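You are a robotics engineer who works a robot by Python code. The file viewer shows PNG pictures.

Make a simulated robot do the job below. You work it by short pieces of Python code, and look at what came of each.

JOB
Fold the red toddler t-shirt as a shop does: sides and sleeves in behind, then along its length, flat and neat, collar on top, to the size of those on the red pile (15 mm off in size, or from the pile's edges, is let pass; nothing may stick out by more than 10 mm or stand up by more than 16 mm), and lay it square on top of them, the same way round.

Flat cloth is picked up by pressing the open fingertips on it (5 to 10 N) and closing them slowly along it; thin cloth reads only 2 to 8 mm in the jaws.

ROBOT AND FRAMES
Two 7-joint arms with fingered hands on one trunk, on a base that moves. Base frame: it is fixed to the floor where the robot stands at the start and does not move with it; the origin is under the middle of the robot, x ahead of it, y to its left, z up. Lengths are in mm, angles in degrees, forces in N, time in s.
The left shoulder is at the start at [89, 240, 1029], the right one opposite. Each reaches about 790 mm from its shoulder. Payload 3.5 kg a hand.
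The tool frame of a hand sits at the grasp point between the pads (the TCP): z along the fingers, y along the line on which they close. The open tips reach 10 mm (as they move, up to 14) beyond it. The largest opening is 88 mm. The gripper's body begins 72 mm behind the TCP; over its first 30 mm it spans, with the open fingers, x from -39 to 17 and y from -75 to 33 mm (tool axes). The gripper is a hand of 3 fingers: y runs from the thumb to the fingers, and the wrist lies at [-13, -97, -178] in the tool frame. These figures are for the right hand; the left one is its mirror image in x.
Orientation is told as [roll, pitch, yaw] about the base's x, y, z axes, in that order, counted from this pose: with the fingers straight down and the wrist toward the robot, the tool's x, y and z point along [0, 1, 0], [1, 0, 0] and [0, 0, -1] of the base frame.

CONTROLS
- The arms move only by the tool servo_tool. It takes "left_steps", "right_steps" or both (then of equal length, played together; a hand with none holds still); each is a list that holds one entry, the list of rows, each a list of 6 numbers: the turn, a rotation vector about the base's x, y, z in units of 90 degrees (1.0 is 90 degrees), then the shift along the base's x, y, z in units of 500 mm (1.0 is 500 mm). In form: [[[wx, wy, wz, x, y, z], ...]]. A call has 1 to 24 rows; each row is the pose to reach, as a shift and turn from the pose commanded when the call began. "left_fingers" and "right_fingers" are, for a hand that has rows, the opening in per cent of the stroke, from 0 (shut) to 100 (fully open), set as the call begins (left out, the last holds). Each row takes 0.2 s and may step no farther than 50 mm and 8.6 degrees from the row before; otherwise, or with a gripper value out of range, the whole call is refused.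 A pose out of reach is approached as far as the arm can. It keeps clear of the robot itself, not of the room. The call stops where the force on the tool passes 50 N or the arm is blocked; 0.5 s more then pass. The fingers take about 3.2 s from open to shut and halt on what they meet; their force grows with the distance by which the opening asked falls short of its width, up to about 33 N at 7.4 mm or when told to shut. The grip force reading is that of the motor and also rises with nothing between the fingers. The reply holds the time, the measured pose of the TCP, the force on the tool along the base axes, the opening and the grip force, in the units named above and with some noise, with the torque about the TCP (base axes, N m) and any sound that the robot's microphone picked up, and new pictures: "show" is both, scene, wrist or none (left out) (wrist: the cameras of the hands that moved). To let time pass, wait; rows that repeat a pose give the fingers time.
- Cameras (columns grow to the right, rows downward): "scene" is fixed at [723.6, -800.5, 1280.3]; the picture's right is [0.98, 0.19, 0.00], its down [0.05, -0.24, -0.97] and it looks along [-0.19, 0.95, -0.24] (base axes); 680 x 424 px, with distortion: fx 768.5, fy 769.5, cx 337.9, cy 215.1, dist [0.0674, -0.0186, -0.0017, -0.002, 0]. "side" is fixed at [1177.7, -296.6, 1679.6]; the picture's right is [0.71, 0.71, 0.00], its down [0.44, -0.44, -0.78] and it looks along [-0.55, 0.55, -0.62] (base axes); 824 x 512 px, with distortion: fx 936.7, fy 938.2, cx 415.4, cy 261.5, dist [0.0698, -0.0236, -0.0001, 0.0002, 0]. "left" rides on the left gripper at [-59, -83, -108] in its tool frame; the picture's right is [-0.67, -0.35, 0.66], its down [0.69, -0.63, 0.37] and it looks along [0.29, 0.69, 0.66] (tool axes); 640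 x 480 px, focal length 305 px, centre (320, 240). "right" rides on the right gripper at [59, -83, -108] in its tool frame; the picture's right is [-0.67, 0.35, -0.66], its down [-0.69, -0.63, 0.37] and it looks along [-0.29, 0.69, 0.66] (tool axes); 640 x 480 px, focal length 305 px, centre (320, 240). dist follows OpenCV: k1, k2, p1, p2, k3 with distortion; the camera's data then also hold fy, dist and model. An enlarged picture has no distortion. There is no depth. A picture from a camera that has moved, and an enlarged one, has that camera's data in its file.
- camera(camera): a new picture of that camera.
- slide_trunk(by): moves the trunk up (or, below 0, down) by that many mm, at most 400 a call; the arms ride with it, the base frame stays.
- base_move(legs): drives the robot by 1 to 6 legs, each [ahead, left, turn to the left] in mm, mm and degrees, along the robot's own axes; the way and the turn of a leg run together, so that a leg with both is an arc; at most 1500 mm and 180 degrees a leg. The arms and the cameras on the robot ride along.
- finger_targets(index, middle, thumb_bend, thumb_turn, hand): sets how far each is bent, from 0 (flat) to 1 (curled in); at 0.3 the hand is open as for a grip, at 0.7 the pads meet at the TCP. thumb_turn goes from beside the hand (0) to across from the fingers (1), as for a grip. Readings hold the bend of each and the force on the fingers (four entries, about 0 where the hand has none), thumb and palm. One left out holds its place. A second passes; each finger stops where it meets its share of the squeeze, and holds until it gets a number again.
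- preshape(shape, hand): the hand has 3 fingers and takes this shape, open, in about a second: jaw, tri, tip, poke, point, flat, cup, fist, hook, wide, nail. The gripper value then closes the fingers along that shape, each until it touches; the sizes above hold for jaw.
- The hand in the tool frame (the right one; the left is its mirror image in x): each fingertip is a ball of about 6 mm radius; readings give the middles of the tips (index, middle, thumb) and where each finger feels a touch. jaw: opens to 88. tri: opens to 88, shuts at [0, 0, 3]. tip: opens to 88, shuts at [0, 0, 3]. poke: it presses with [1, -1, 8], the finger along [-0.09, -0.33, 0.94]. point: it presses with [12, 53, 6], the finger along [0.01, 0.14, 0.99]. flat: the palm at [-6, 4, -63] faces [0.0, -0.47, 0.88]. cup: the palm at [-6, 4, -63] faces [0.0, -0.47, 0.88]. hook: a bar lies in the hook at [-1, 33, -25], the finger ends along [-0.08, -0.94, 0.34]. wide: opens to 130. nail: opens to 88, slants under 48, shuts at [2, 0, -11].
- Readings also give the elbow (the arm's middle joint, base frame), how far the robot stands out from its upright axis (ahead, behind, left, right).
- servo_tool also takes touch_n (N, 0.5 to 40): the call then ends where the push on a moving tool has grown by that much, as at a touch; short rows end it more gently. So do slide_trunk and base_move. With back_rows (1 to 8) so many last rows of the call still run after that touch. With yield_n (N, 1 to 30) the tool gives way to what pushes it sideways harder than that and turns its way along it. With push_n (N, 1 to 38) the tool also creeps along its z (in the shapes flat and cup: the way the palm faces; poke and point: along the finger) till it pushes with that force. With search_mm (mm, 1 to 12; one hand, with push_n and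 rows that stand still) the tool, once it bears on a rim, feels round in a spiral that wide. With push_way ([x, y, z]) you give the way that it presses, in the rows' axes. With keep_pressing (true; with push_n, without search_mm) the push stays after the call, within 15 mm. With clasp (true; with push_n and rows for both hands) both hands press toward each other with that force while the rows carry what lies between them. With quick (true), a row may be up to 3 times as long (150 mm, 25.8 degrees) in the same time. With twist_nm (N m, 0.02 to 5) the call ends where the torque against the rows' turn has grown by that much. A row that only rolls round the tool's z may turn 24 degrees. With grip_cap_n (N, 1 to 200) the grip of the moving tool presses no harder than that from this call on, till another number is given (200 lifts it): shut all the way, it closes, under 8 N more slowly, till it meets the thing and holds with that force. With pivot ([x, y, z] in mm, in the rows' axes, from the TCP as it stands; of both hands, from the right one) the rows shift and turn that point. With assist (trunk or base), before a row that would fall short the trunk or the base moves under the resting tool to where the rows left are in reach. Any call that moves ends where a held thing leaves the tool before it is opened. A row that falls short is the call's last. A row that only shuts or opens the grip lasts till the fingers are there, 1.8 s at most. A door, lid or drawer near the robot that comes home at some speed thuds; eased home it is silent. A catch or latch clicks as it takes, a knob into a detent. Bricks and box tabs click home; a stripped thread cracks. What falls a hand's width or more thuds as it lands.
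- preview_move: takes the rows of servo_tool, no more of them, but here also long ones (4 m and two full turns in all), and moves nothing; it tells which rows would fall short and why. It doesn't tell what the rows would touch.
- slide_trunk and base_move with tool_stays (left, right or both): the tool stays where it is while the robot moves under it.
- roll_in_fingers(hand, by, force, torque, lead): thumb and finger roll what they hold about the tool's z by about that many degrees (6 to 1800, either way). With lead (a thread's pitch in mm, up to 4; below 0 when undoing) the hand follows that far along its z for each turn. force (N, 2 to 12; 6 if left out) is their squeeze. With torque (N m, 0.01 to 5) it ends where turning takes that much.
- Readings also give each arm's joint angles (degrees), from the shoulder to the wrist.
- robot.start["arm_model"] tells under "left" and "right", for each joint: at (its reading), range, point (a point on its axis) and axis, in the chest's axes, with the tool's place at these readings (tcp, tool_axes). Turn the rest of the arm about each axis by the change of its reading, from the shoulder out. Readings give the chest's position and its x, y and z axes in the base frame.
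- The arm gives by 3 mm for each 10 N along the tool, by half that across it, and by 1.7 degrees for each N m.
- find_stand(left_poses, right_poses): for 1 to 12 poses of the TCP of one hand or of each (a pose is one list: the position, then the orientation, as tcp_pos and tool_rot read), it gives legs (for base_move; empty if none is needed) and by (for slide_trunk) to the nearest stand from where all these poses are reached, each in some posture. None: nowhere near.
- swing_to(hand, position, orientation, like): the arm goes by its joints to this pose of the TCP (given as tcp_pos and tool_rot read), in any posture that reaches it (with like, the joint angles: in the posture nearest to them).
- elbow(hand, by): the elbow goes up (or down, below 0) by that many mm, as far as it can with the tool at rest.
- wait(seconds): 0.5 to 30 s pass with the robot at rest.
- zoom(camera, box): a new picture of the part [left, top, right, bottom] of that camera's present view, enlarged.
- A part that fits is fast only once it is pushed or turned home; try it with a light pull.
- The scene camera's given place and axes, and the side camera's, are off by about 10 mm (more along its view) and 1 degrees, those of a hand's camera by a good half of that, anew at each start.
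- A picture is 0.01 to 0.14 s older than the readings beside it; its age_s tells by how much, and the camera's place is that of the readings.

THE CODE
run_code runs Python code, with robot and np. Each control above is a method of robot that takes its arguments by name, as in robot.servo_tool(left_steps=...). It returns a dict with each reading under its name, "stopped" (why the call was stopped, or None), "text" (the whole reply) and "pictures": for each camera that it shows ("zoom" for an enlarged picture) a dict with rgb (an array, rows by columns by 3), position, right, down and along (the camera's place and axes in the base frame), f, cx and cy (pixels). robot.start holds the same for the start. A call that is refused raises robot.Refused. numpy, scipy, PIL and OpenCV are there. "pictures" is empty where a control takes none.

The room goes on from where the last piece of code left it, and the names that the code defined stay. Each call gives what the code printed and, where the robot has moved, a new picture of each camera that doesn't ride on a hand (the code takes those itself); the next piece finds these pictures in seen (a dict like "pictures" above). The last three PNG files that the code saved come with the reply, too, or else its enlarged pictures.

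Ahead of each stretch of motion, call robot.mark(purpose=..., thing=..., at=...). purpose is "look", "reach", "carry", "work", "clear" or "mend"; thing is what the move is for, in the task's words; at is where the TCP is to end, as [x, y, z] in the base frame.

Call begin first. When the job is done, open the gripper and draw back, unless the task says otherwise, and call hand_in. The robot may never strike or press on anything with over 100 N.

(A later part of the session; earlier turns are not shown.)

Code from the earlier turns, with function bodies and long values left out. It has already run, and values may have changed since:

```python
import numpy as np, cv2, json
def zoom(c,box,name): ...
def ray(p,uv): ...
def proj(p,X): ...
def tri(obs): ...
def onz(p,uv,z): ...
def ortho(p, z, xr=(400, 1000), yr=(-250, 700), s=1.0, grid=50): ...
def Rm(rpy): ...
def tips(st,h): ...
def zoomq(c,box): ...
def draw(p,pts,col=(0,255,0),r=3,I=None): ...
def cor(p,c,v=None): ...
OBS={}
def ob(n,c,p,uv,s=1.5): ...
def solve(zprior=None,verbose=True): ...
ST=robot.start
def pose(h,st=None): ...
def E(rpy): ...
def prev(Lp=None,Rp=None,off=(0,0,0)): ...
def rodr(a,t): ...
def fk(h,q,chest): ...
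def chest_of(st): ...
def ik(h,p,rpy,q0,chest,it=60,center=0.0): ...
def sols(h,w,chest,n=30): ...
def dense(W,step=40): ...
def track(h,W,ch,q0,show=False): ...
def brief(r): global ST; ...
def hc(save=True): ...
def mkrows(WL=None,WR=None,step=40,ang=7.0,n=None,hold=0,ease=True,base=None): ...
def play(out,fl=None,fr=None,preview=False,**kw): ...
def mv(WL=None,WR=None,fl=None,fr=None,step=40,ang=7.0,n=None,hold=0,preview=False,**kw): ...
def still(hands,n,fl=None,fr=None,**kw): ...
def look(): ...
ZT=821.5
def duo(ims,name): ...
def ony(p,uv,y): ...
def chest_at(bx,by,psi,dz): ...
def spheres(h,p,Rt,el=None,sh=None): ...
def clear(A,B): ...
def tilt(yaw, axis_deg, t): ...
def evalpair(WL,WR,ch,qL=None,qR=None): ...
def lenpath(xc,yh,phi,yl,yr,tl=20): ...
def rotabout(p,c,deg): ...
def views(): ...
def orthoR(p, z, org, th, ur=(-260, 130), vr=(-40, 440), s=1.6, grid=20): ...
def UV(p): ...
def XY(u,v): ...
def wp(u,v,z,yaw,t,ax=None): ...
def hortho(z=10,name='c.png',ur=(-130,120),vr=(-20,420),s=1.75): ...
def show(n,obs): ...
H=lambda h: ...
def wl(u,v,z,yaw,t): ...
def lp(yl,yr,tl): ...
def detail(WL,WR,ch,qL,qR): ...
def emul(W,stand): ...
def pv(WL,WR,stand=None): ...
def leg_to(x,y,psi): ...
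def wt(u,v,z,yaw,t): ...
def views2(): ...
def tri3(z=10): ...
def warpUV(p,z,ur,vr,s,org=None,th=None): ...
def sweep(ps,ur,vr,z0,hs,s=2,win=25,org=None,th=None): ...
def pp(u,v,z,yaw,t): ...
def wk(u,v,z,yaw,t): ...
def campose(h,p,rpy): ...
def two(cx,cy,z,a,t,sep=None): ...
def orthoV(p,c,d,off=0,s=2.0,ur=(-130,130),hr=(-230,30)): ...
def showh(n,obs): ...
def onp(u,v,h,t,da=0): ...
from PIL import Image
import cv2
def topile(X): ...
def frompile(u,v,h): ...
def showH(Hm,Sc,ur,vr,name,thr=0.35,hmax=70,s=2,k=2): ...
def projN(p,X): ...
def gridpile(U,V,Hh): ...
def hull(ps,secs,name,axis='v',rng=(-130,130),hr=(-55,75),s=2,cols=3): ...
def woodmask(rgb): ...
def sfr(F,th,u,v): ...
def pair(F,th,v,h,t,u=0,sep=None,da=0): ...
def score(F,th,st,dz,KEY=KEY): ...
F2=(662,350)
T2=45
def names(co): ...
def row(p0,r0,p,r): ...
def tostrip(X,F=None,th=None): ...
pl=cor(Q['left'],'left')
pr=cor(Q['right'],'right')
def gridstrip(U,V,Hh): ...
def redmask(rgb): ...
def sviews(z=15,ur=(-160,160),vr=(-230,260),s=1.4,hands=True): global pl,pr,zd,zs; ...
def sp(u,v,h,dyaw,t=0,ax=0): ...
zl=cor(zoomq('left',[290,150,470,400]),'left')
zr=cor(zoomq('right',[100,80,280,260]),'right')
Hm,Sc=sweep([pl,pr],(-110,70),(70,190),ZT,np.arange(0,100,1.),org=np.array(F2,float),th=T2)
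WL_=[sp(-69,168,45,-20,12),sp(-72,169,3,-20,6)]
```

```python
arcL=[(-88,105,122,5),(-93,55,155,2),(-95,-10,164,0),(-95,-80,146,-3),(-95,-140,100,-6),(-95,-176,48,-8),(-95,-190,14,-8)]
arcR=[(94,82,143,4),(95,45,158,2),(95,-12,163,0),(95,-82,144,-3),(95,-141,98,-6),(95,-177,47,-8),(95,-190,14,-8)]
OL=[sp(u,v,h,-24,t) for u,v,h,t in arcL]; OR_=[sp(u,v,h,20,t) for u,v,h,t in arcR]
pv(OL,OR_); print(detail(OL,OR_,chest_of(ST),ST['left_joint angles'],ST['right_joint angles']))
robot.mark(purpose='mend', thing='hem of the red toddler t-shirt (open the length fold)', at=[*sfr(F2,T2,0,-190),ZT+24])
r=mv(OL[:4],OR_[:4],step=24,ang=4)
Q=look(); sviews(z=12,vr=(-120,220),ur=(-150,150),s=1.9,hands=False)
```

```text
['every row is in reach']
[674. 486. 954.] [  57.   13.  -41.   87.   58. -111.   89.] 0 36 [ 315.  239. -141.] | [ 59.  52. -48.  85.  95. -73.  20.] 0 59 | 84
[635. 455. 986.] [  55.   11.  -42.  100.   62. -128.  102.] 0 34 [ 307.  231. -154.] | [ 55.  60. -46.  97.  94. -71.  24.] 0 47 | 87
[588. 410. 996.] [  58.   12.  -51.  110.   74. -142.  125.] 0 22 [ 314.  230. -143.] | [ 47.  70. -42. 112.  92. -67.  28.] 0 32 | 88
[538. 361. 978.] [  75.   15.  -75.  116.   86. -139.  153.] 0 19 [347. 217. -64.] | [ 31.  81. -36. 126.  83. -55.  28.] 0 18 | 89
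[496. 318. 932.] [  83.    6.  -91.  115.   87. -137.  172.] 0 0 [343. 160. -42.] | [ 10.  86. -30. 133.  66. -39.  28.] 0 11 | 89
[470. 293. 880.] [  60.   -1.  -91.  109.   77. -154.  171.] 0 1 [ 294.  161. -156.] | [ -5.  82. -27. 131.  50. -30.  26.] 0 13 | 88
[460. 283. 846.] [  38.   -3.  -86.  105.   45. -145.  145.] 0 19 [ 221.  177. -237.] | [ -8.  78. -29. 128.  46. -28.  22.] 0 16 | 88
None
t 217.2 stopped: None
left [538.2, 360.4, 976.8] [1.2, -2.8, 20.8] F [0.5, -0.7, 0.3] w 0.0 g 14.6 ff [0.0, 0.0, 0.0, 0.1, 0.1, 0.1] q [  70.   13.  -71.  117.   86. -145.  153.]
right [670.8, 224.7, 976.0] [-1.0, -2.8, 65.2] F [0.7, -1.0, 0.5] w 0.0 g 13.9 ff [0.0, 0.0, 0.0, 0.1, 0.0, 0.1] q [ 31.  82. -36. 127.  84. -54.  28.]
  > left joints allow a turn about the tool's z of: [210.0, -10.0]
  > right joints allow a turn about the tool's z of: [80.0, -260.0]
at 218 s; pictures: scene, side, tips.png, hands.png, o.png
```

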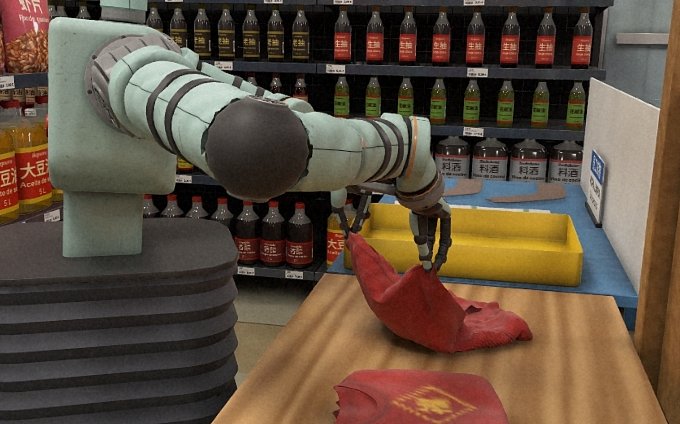

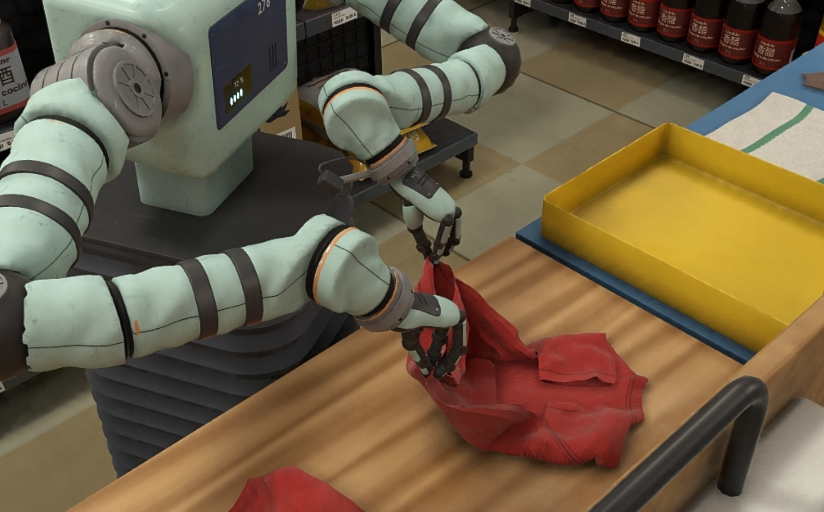

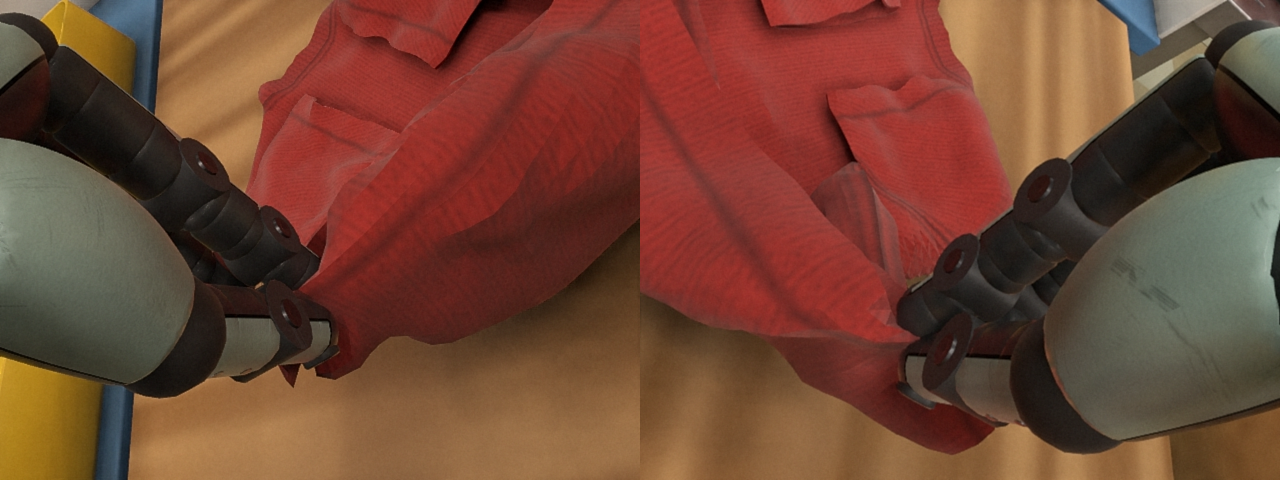

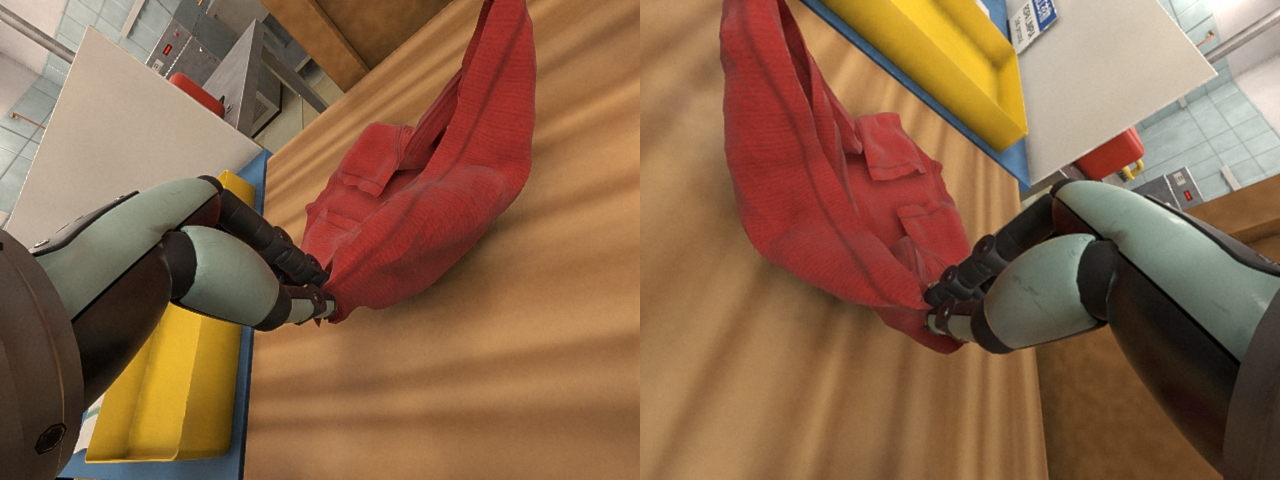

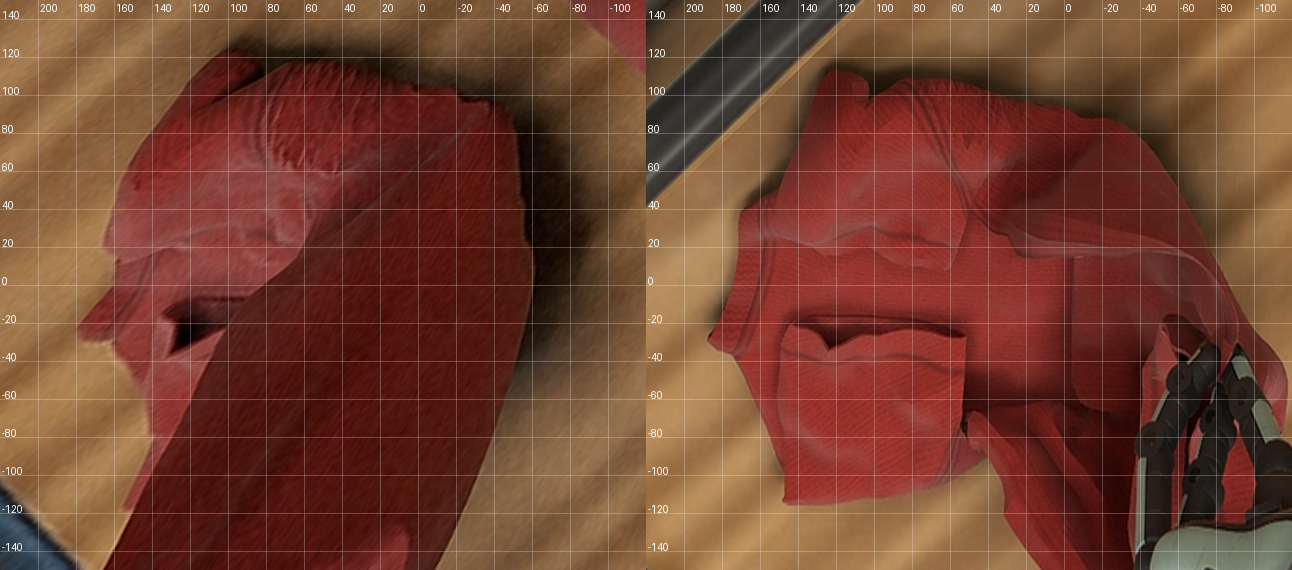

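```python
OL=[sp(-95,-140,100,-36,-3),sp(-95,-174,48,-42,-5),sp(-95,-186,14,-42,-6)]; OR_=[sp(95,-141,98,20,-4),sp(95,-175,47,20,-7),sp(95,-186,14,20,-8)]
pv(OL,OR_); detail(OL,OR_,chest_of(ST),ST['left_joint angles'],ST['right_joint angles'])
r=mv(OL,OR_,step=20,ang=4)
Q=look(); sviews(z=12,vr=(-230,210),ur=(-160,160),s=1.6,hands=True)
```

```text
['every row is in reach']
[496. 318. 932.] [  65.   10.  -80.  119.   72. -135.  142.] 0 25 [ 325.  207. -120.] | [ 13.  86. -32. 132.  69. -42.  28.] 0 12 | 111
[472. 294. 880.] [  62.    7.  -90.  116.   58. -127.  137.] 0 28 [ 310.  197. -145.] | [ -2.  83. -29. 131.  52. -32.  26.] 0 13 | 118
[463. 286. 846.] [  59.    4.  -95.  111.   52. -123.  137.] 0 27 [ 300.  190. -159.] | [ -6.  78. -30. 127.  47. -28.  22.] 0 17 | 118
t 220.7 stopped: None
left [462.6, 285.8, 845.9] [3.7, -4.2, 3.2] F [0.7, -0.8, 1.8] w 0.0 g 14.1 ff [0.0, 0.1, 0.0, 0.0, 0.0, 0.0] q [  60.    4.  -95.  111.   53. -124.  139.]
right [597.6, 151.0, 845.1] [-2.6, -7.4, 65.0] F [0.6, -1.0, 1.6] w 0.0 g 14.2 ff [0.1, 0.1, 0.1, 0.0, 0.0, 0.0] q [ -5.  80. -32. 128.  44. -26.  25.]
  > left joints allow a turn about the tool's z of: [100.0, -30.0]
  > right joints allow a turn about the tool's z of: [110.0, -10.0]
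at 221 s; pictures: scene, side, tips.png, hands.png, o.png
```

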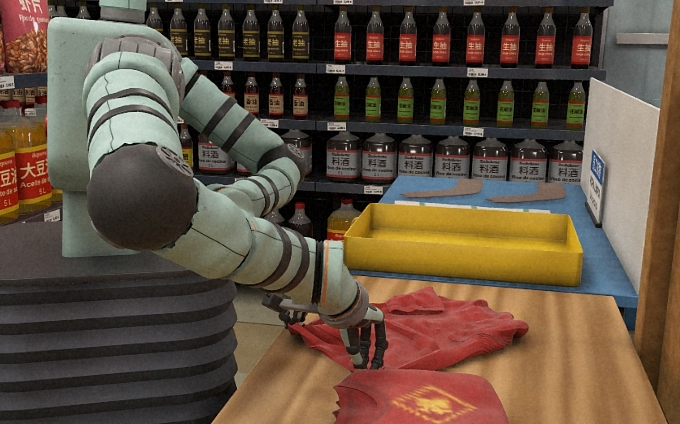

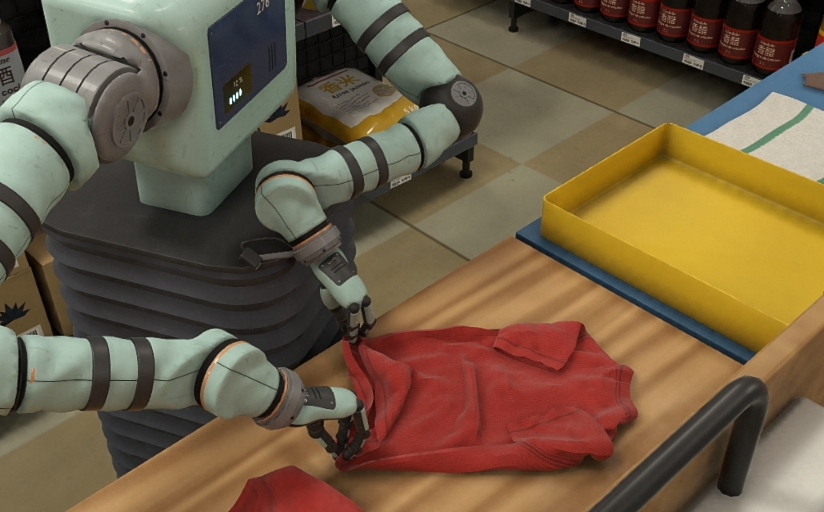

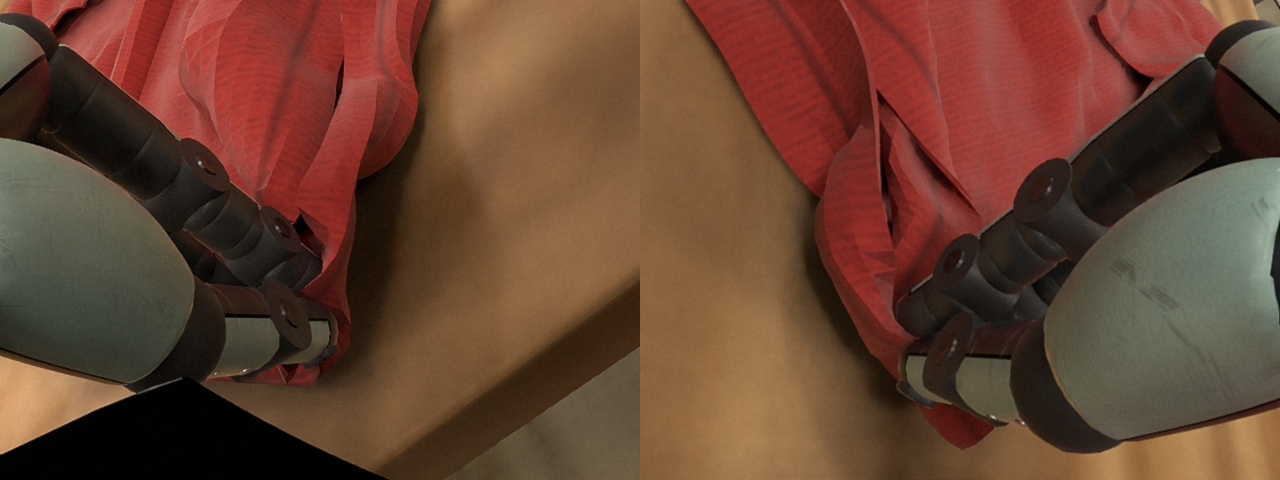

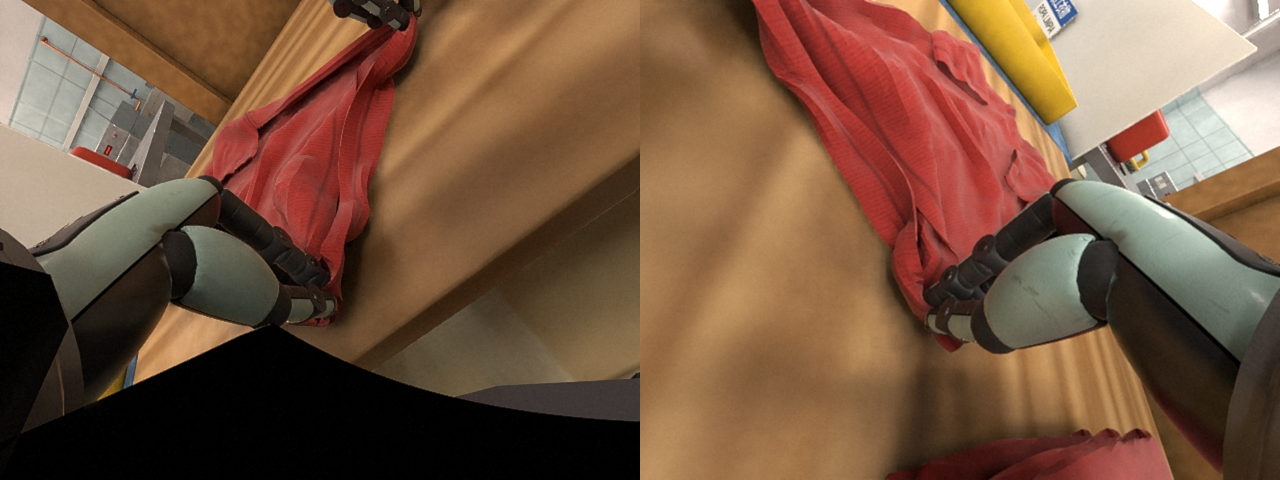

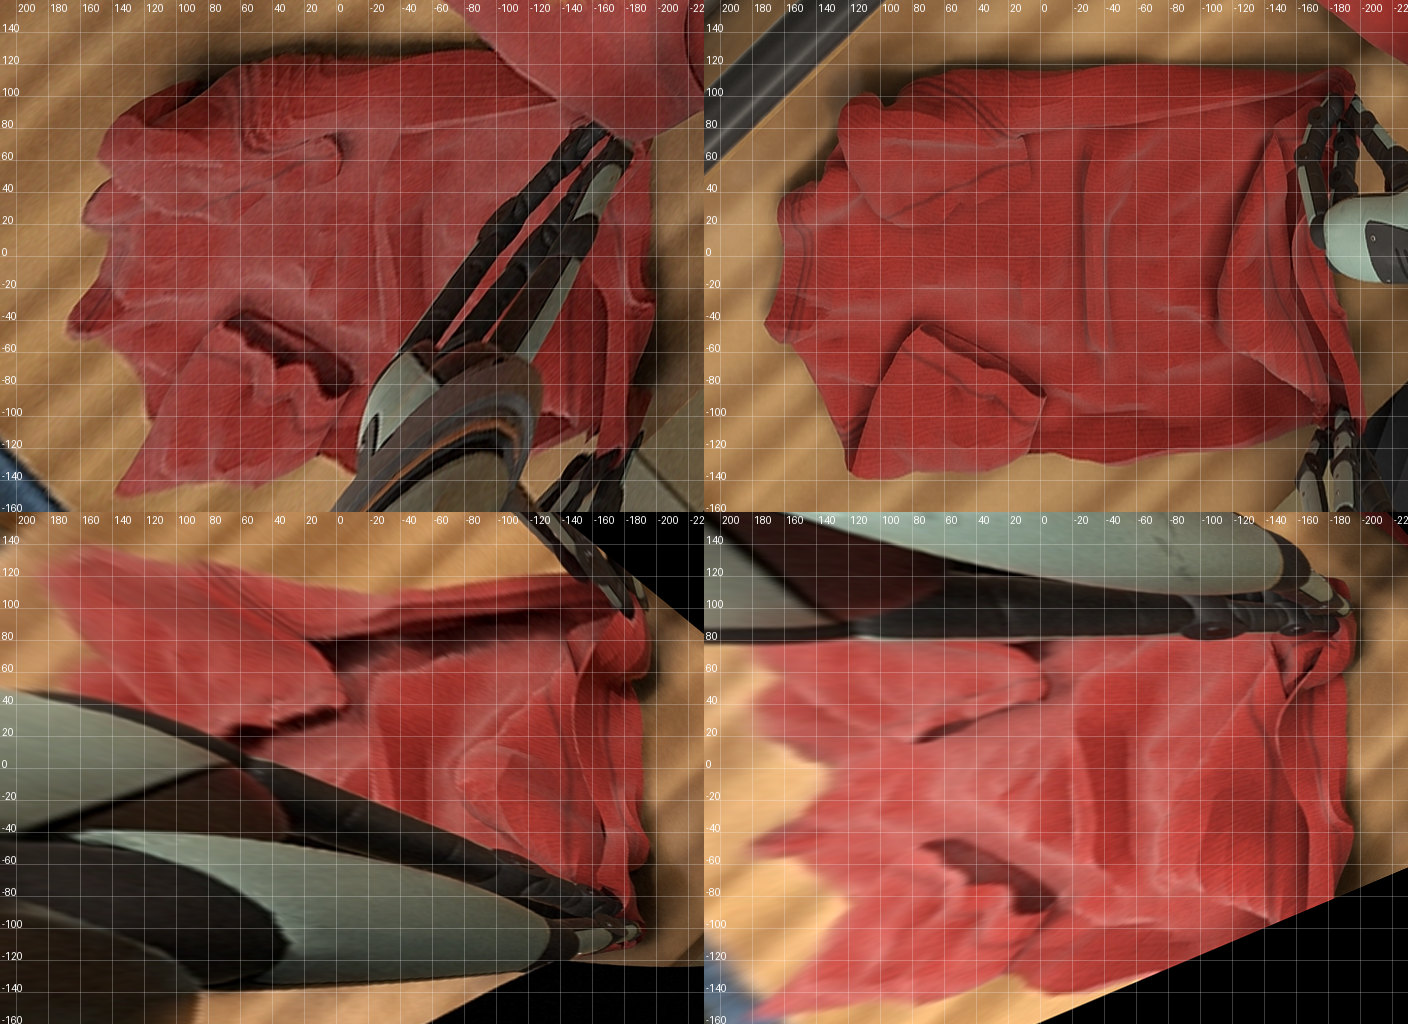

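```python
zd=cor(zoomq('side',[320,310,480,490]),'side'); Image.fromarray(zd['rgb']).save('a.png')
zd2=cor(zoomq('side',[320,300,660,490]),'side'); Image.fromarray(zd2['rgb']).save('b.png')
zs=cor(zoomq('scene',[270,275,545,390]),'scene'); Image.fromarray(zs['rgb']).save('c.png')
```

```text
at 221 s; pictures: a.png, b.png, c.png
```

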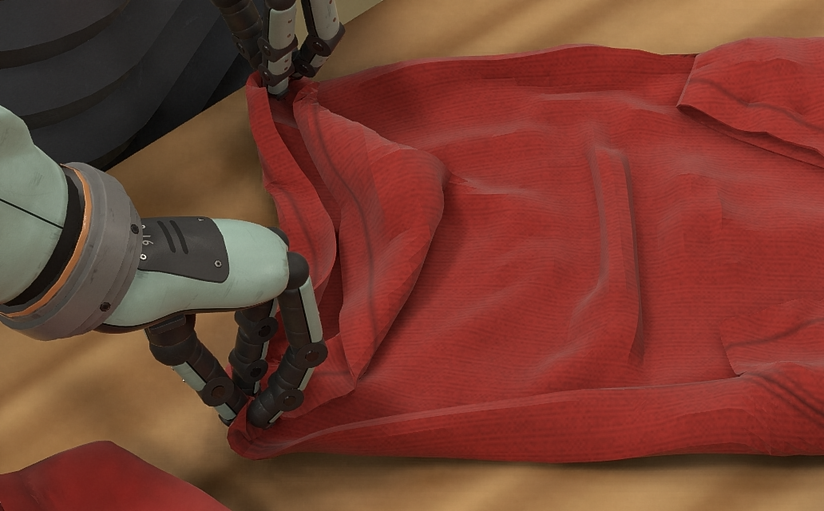

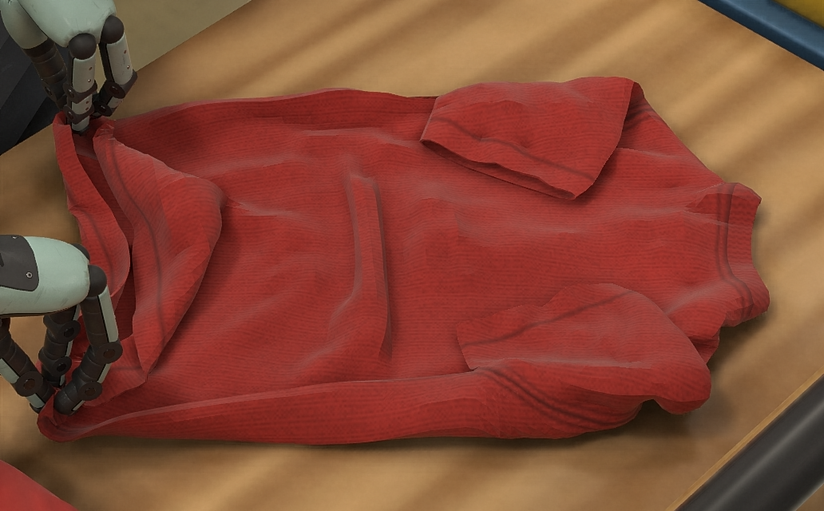

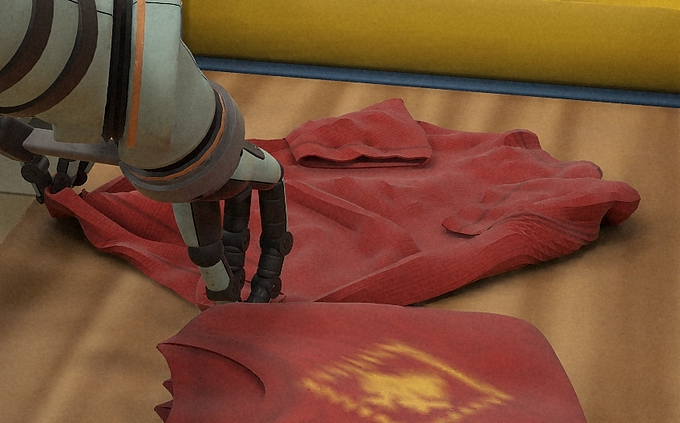

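```python
OL=[sp(-106,-187,24,-42,-4),sp(-120,-190,22,-42,-3)]; OR_=[sp(106,-187,24,20,-6),sp(120,-190,22,20,-5)]
pv(OL,OR_); detail(OL,OR_,chest_of(ST),ST['left_joint angles'],ST['right_joint angles'])
robot.mark(purpose='mend', thing='hem of the red toddler t-shirt (draw flat)', at=OR_[-1][:3])
r=mv(OL,OR_,step=8,ang=4)
Q=look(); sviews(z=10,vr=(-240,200),ur=(-170,170),s=1.8,hands=False)
zd2=cor(zoomq('side',[300,300,660,500]),'side'); Image.fromarray(zd2['rgb']).save('b.png')
```

```text
['every row is in reach']
[455. 293. 856.] [  60.    7.  -94.  115.   55. -124.  139.] 0 29 [ 306.  199. -152.] | [ -2.  83. -34. 128.  50. -27.  24.] 0 16 | 140
[443. 301. 854.] [  59.    9.  -95.  118.   55. -124.  140.] 0 26 [ 305.  211. -155.] | [ -0.  86. -36. 126.  54. -24.  20.] 0 18 | 168
t 222.3 stopped: None
left [443.2, 300.2, 853.2] [2.5, -2.5, 2.8] F [0.5, -1.4, 0.1] w 0.0 g 13.6 ff [0.0, 0.1, 0.1, 0.1, 0.0, 0.0] q [  60.    8.  -95.  118.   55. -126.  141.]
right [613.0, 130.7, 854.0] [-1.7, -4.6, 65.3] F [1.2, 0.7, 0.1] w 0.0 g 13.9 ff [0.0, 0.0, 0.0, 0.0, 0.1, 0.1] q [  0.  87. -37. 126.  53. -22.  21.]
  > left joints allow a turn about the tool's z of: [110.0, -20.0]
  > right joints allow a turn about the tool's z of: [130.0, 0.0]
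at 223 s; pictures: scene, side, hands.png, o.png, b.png
```

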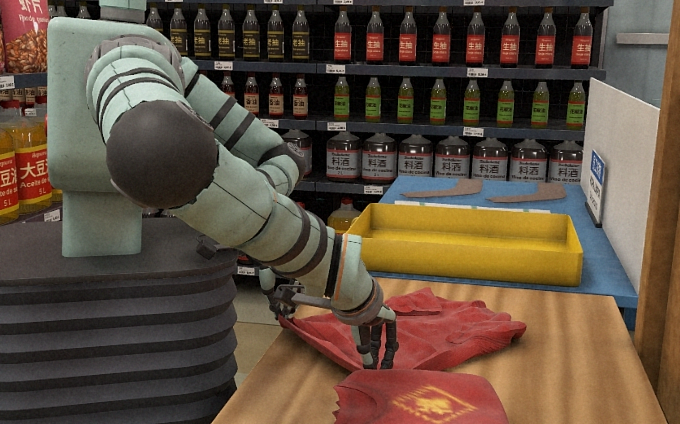

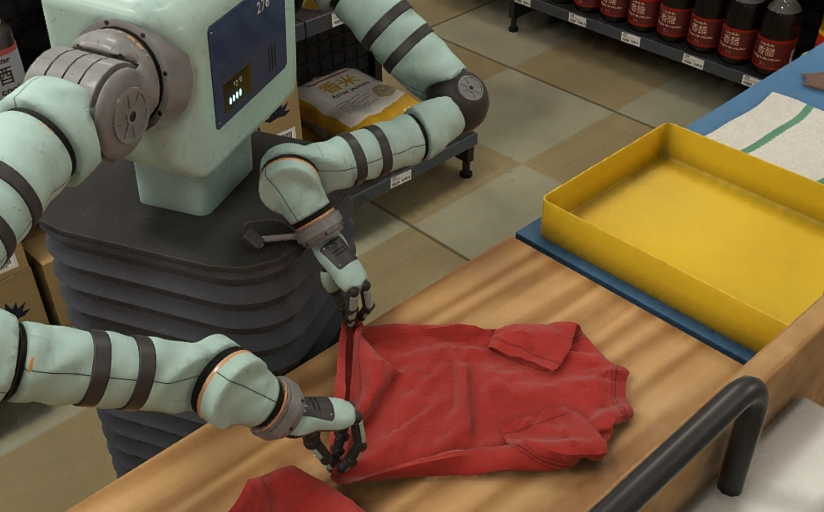

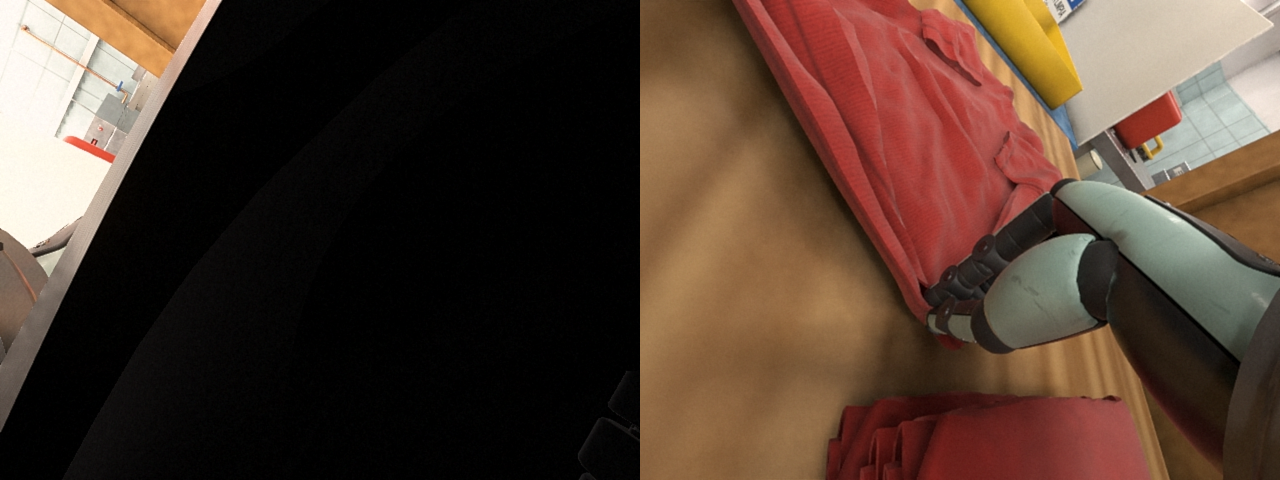

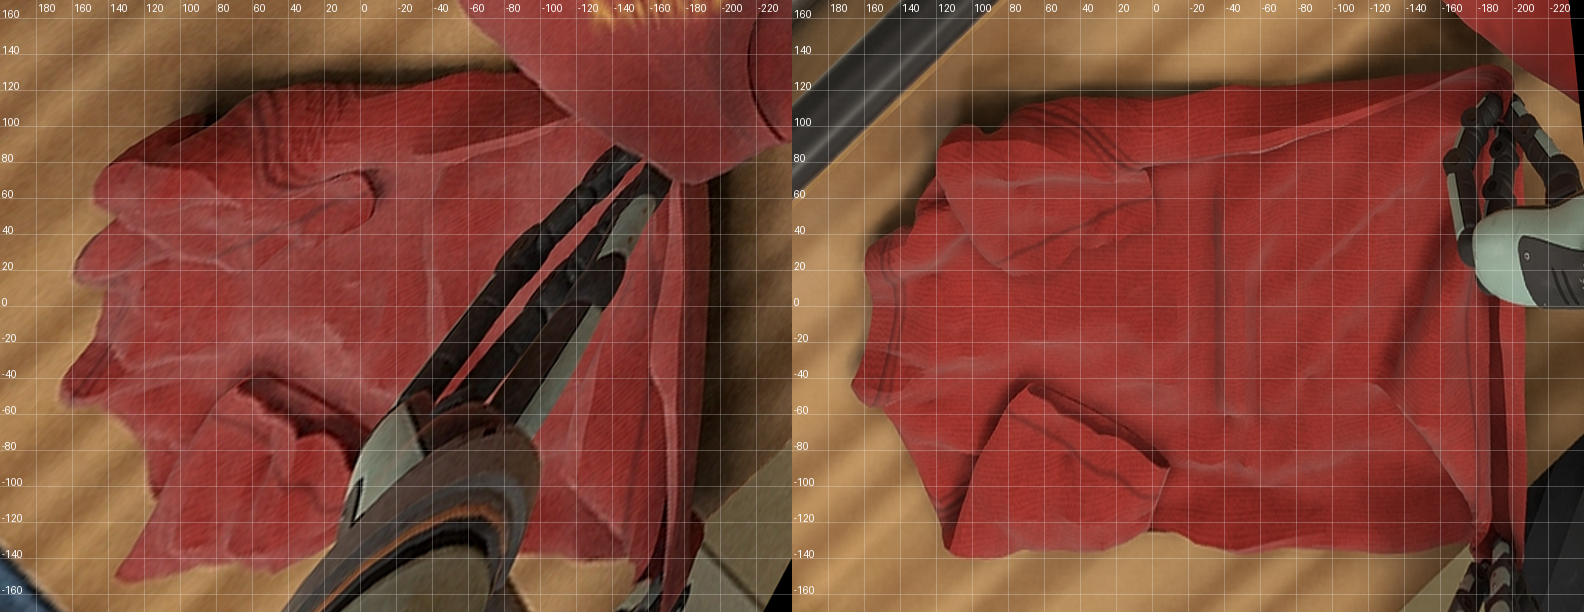

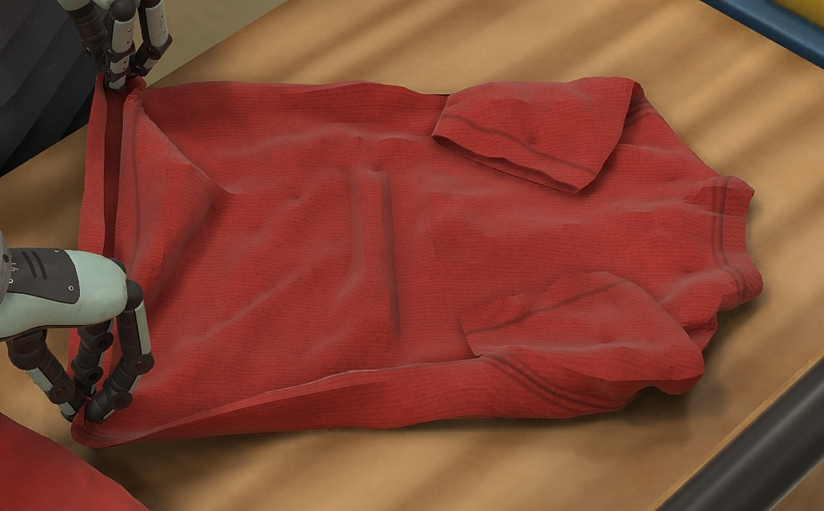

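```python
ch=chest_of(ST); qL=ST['left_joint angles']; qR=ST['right_joint angles']
def campos(h,w):
    Rt=Rm(w[3:]); c=np.array([-59 if h=='left' else 59,-83,-108]); return np.array(w[:3])+Rt@c
def ahead(X,st=None):
    bx,by,ps_=ST['robot x, y, heading'] if st is None else st; a=np.radians(ps_); d=np.array(X[:2])-[bx,by]
    return np.round([d@[np.cos(a),np.sin(a)], d@[-np.sin(a),np.cos(a)], X[2]])
print(pl['position'], campos('left',list(pose('left')[0])+list(pose('left')[1])), ahead(pl['position']))
for dl in (-42,-60,-75,-90):
    w=sp(-55,-175,12,dl); print('L',dl,ik('left',w[:3],w[3:],np.array(qL),ch)[1:3], ahead(campos('left',w)))
for dr in (20,35,50,65,80):
    for t in (0,10,-10):
        w=sp(55,-175,12,dr,t,90); o=ik('right',w[:3],w[3:],np.array(qR),ch); print('R',dr,t,np.round(o[0]),o[1:3])
```

```text
[368.05531676 209.85583807 948.05141911] [358.89884433 232.34616088 954.80301013] [ 131. -139.  948.]
L -42 (np.float64(2.1922598696298075e-13), np.float64(25.576907560001278)) [ 175. -168.  952.]
L -60 (np.float64(2.886045927100874e-13), np.float64(30.509532948579846)) [ 172. -136.  952.]
L -75 (np.float64(4.1515838109091394e-13), np.float64(33.61664938066267)) [ 178. -110.  952.]
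L -90 (np.float64(3.244229293209476e-13), np.float64(35.17209985258673)) [190. -87. 952.]
R 20 0 [  5.  72. -37. 130.  53. -48.  32.] (np.float64(4.504523972475532e-13), np.float64(13.63514186724862))
R 20 10 [  4.  66. -36. 134.  45. -65.  37.] (np.float64(3.7153539220106893e-13), np.float64(9.815068389350074))
R 20 -10 [ 10.  78. -44. 126.  64. -31.  22.] (np.float64(5.622938256883318e-13), np.float64(18.44646902836675))
R 35 0 [ 19.  79. -52. 127.  67. -36.   9.] (np.float64(3.0847281075925667e-13), np.float64(17.3292288659037))
R 35 10 [ 14.  73. -45. 131.  56. -54.  20.] (np.float64(5.160780948901312e-13), np.float64(12.818687989015359))
R 35 -10 [ 29.  84. -66. 121.  94. -20. -19.] (np.float64(1.4025819207634973e-12), np.float64(22.804899537362772))
R 50 0 [ 33.  82. -66. 122.  90. -32. -22.] (np.float64(2.733119866763749e-13), np.float64(21.593849829352948))
R 50 10 [ 27.  78. -58. 128.  71. -46.  -1.] (np.float64(3.6957868095617077e-13), np.float64(16.425958574875054))
R 50 -10 [ 31.  82. -66. 116. 123. -30. -53.] (np.float64(3.5180689448978065e-13), np.float64(27.998352819480388))
R 65 0 [ 39.  80. -70. 118. 111. -40. -47.] (np.float64(1.7861711498577336e-13), np.float64(26.26369068483693))
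R 65 10 [ 38.  78. -67. 123.  89. -47. -24.] (np.float64(4.2547594576312936e-13), np.float64(20.600035449779824))
R 65 -10 [ 32.  78. -63. 111. 133. -44. -66.] (np.float64(3.8026454676233247e-13), np.float64(30.612645412239573))
R 80 0 [ 41.  77. -69. 113. 122. -52. -61.] (np.float64(3.888782321955086e-13), np.float64(30.827745269666707))
R 80 10 [ 44.  76. -71. 119. 104. -55. -42.] (np.float64(5.065291319033189e-13), np.float64(25.013683494760656))
R 80 -10 [ 31.  74. -58. 106. 137. -61. -72.] (np.float64(3.4456081246113984e-13), np.float64(27.09208223973073))
at 223 s; pictures: none, as the robot has not moved
```

```python
zs=cor(zoomq('scene',[370,275,540,380]),'scene'); zd=cor(zoomq('side',[460,305,660,490]),'side')
Image.fromarray(cv2.resize(zs['rgb'],None,fx=1.6,fy=1.6,interpolation=cv2.INTER_CUBIC)).save('a.png'); Image.fromarray(cv2.resize(zd['rgb'],None,fx=1.6,fy=1.6,interpolation=cv2.INTER_CUBIC)).save('b.png')
```

```text
at 223 s; pictures: a.png, b.png
```

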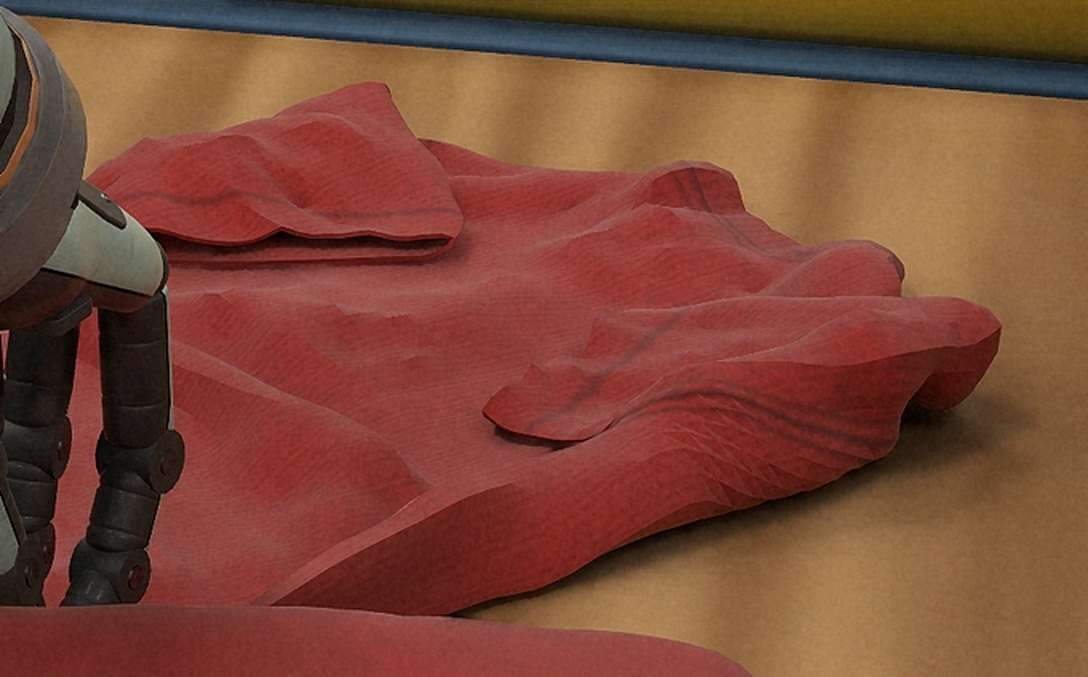

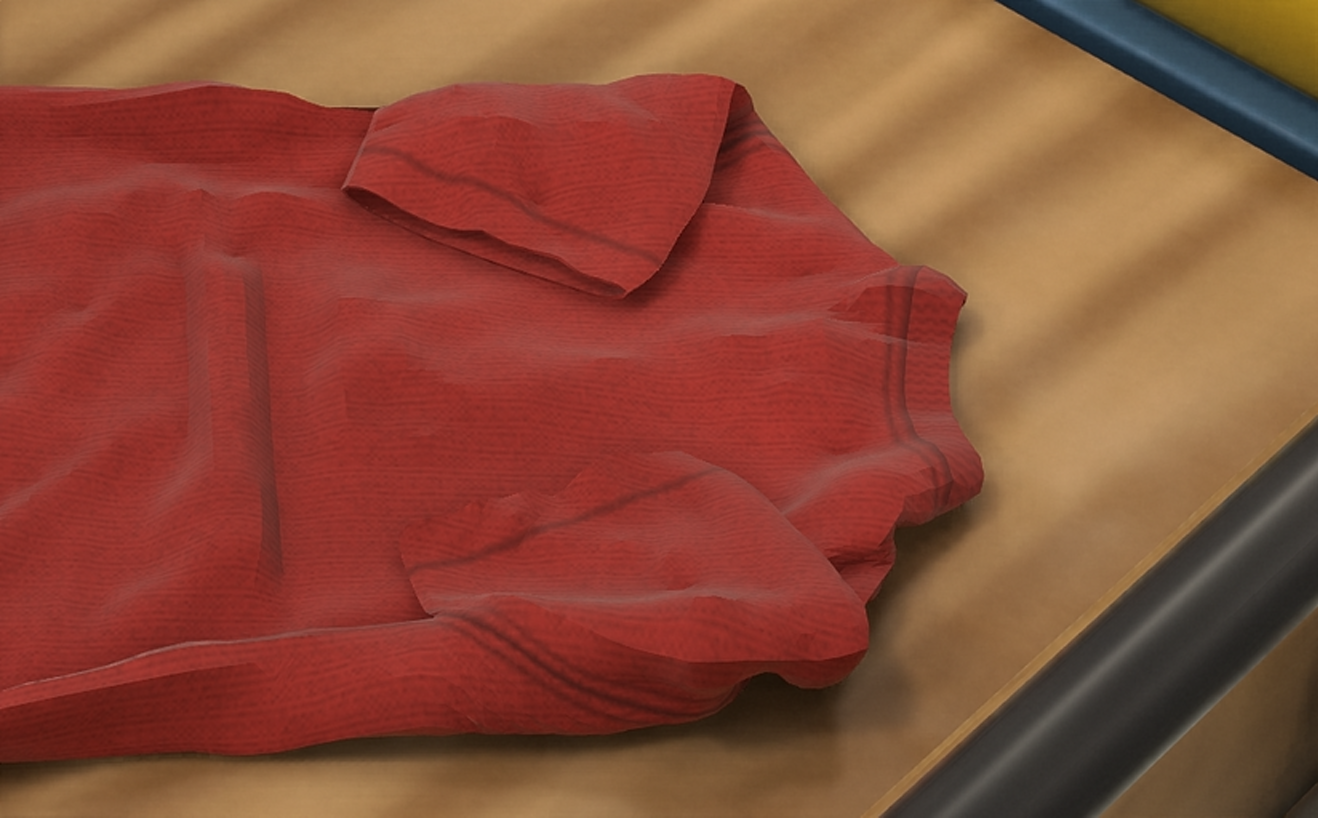

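```python
def t2(a_,b_,k=1.6):
    o=tri([(zs,np.array(a_)/k),(zd,np.array(b_)/k)]); return tostrip(o[0]),o[1]
for n,a_,b_ in [('L cuff top',(457,238),(623,296)),('L fold top',(386,84),(741,84)),('L neck seam top',(688,166),(915,267)),('R cuff low',(483,412),(400,540)),('R cuff top',(695,306),(690,455)),('R armpit',(600,432),(445,616)),('R lobe',(1000,328),(868,640)),('R neck',(903,268),(983,470)),('R notch',(918,395),(765,675))]:
    print(n,*t2(a_,b_))
print(tostrip(onz(zd,np.array((345,188))/1.6,ZT+15)))
```

```text
L cuff top [-43.1  69.    9.7] [0.3, 0.3]
L fold top [-121.3  111.9   21.8] [0.2, 0.2]
L neck seam top [-48.  154.2  13.5] [2.5, 2.5]
R cuff low [46.4 -1.4  7.1] [0.8, 0.8]
R cuff top [28.1 80.8 14.4] [3.9, 3.9]
R armpit [75.9  8.4 10.2] [0.8, 0.8]
R lobe [ 97.5 116.7  22.1] [1.4, 1.4]
R neck [ 23.5 162.2   5.4] [2.3, 2.3]
R notch [97.3 90.9  9.6] [0.3, 0.3]
[-83.7  -9.1  15. ]
at 223 s; pictures: none, as the robot has not moved
```

```python
p0=cor(robot.start['pictures']['side'],'side'); p1=cor(robot.start['pictures']['scene'],'scene')
duo([ortho(p0,ZT+3,(420,920),(100,650),1.6,grid=50),ortho(p1,ZT+3,(420,920),(100,650),1.6,grid=50)],'o.png')
print(list(OBS.keys()))
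```

```text
['Rt', 'Rm', 'Lt', 'Li', 'Lm', 'Ri', 'hemN', 'hemF', 'sNt', 'sNb', 'sFb', 'lb', 'll', 'lr', 'lt', 'nkN', 'nkF', 'tc', 'pc', 'sFt']
at 223 s; pictures: o.png
```

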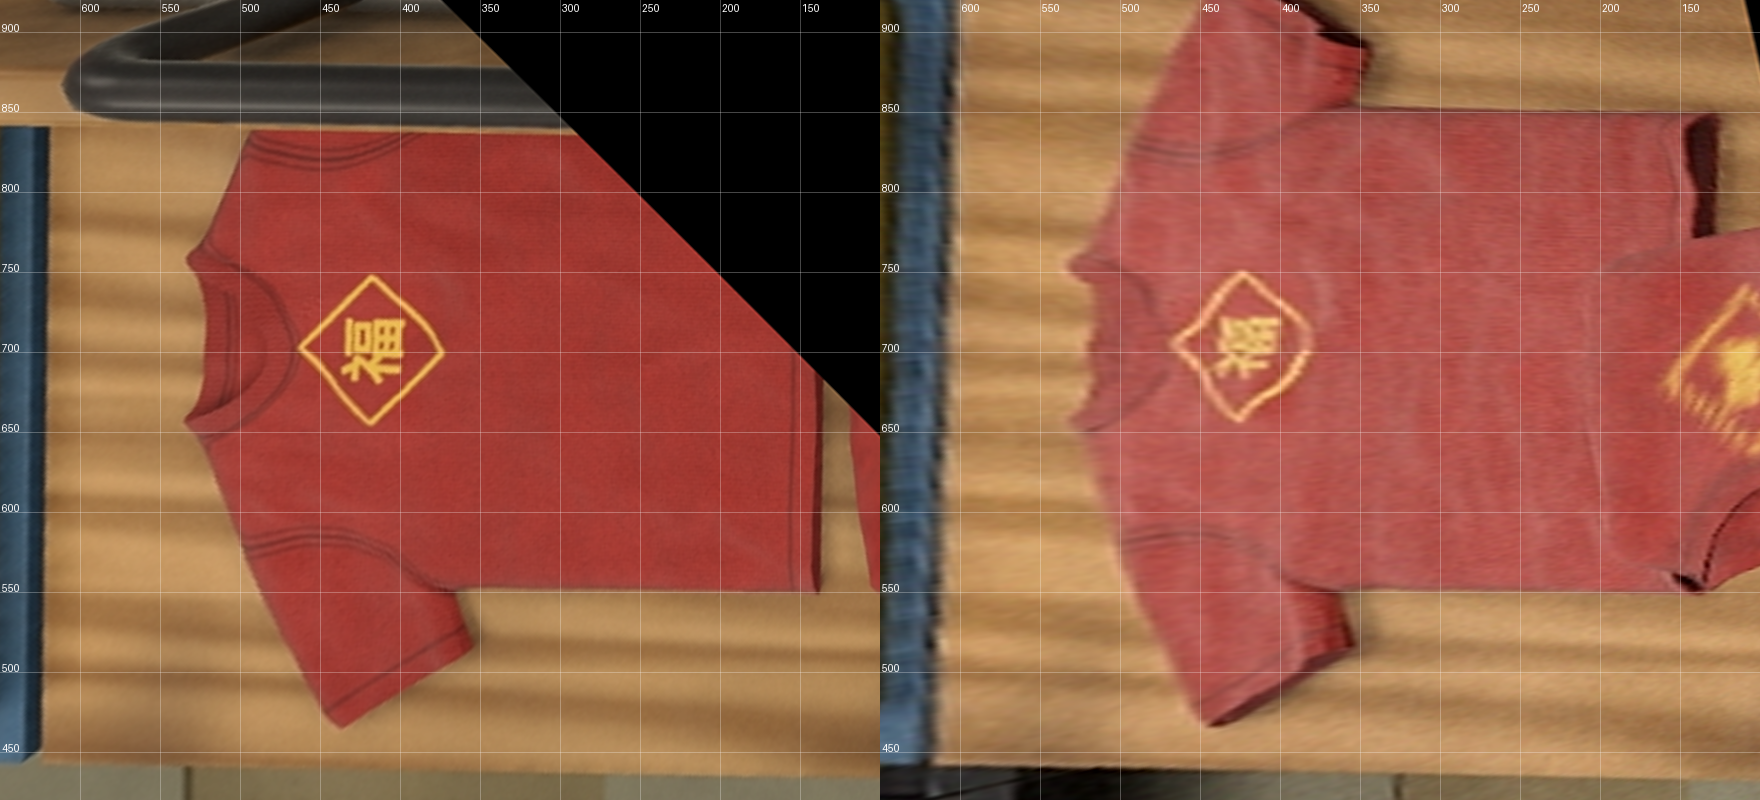

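```python
z1=zoomq('side',[315,295,405,375]); z2=zoomq('side',[305,425,405,500]); z3=zoomq('scene',[250,280,350,360])
z4=zoomq('right',[230,230,380,380])
Image.fromarray(np.hstack([cv2.resize(z['rgb'],(int(z['rgb'].shape[1]*500/z['rgb'].shape[0]),500)) for z in (z1,z2)])).save('a.png')
Image.fromarray(np.hstack([cv2.resize(z['rgb'],(int(z['rgb'].shape[1]*500/z['rgb'].shape[0]),500)) for z in (z3,z4)])).save('b.png')
```

```text
at 223 s; pictures: a.png, b.png
```

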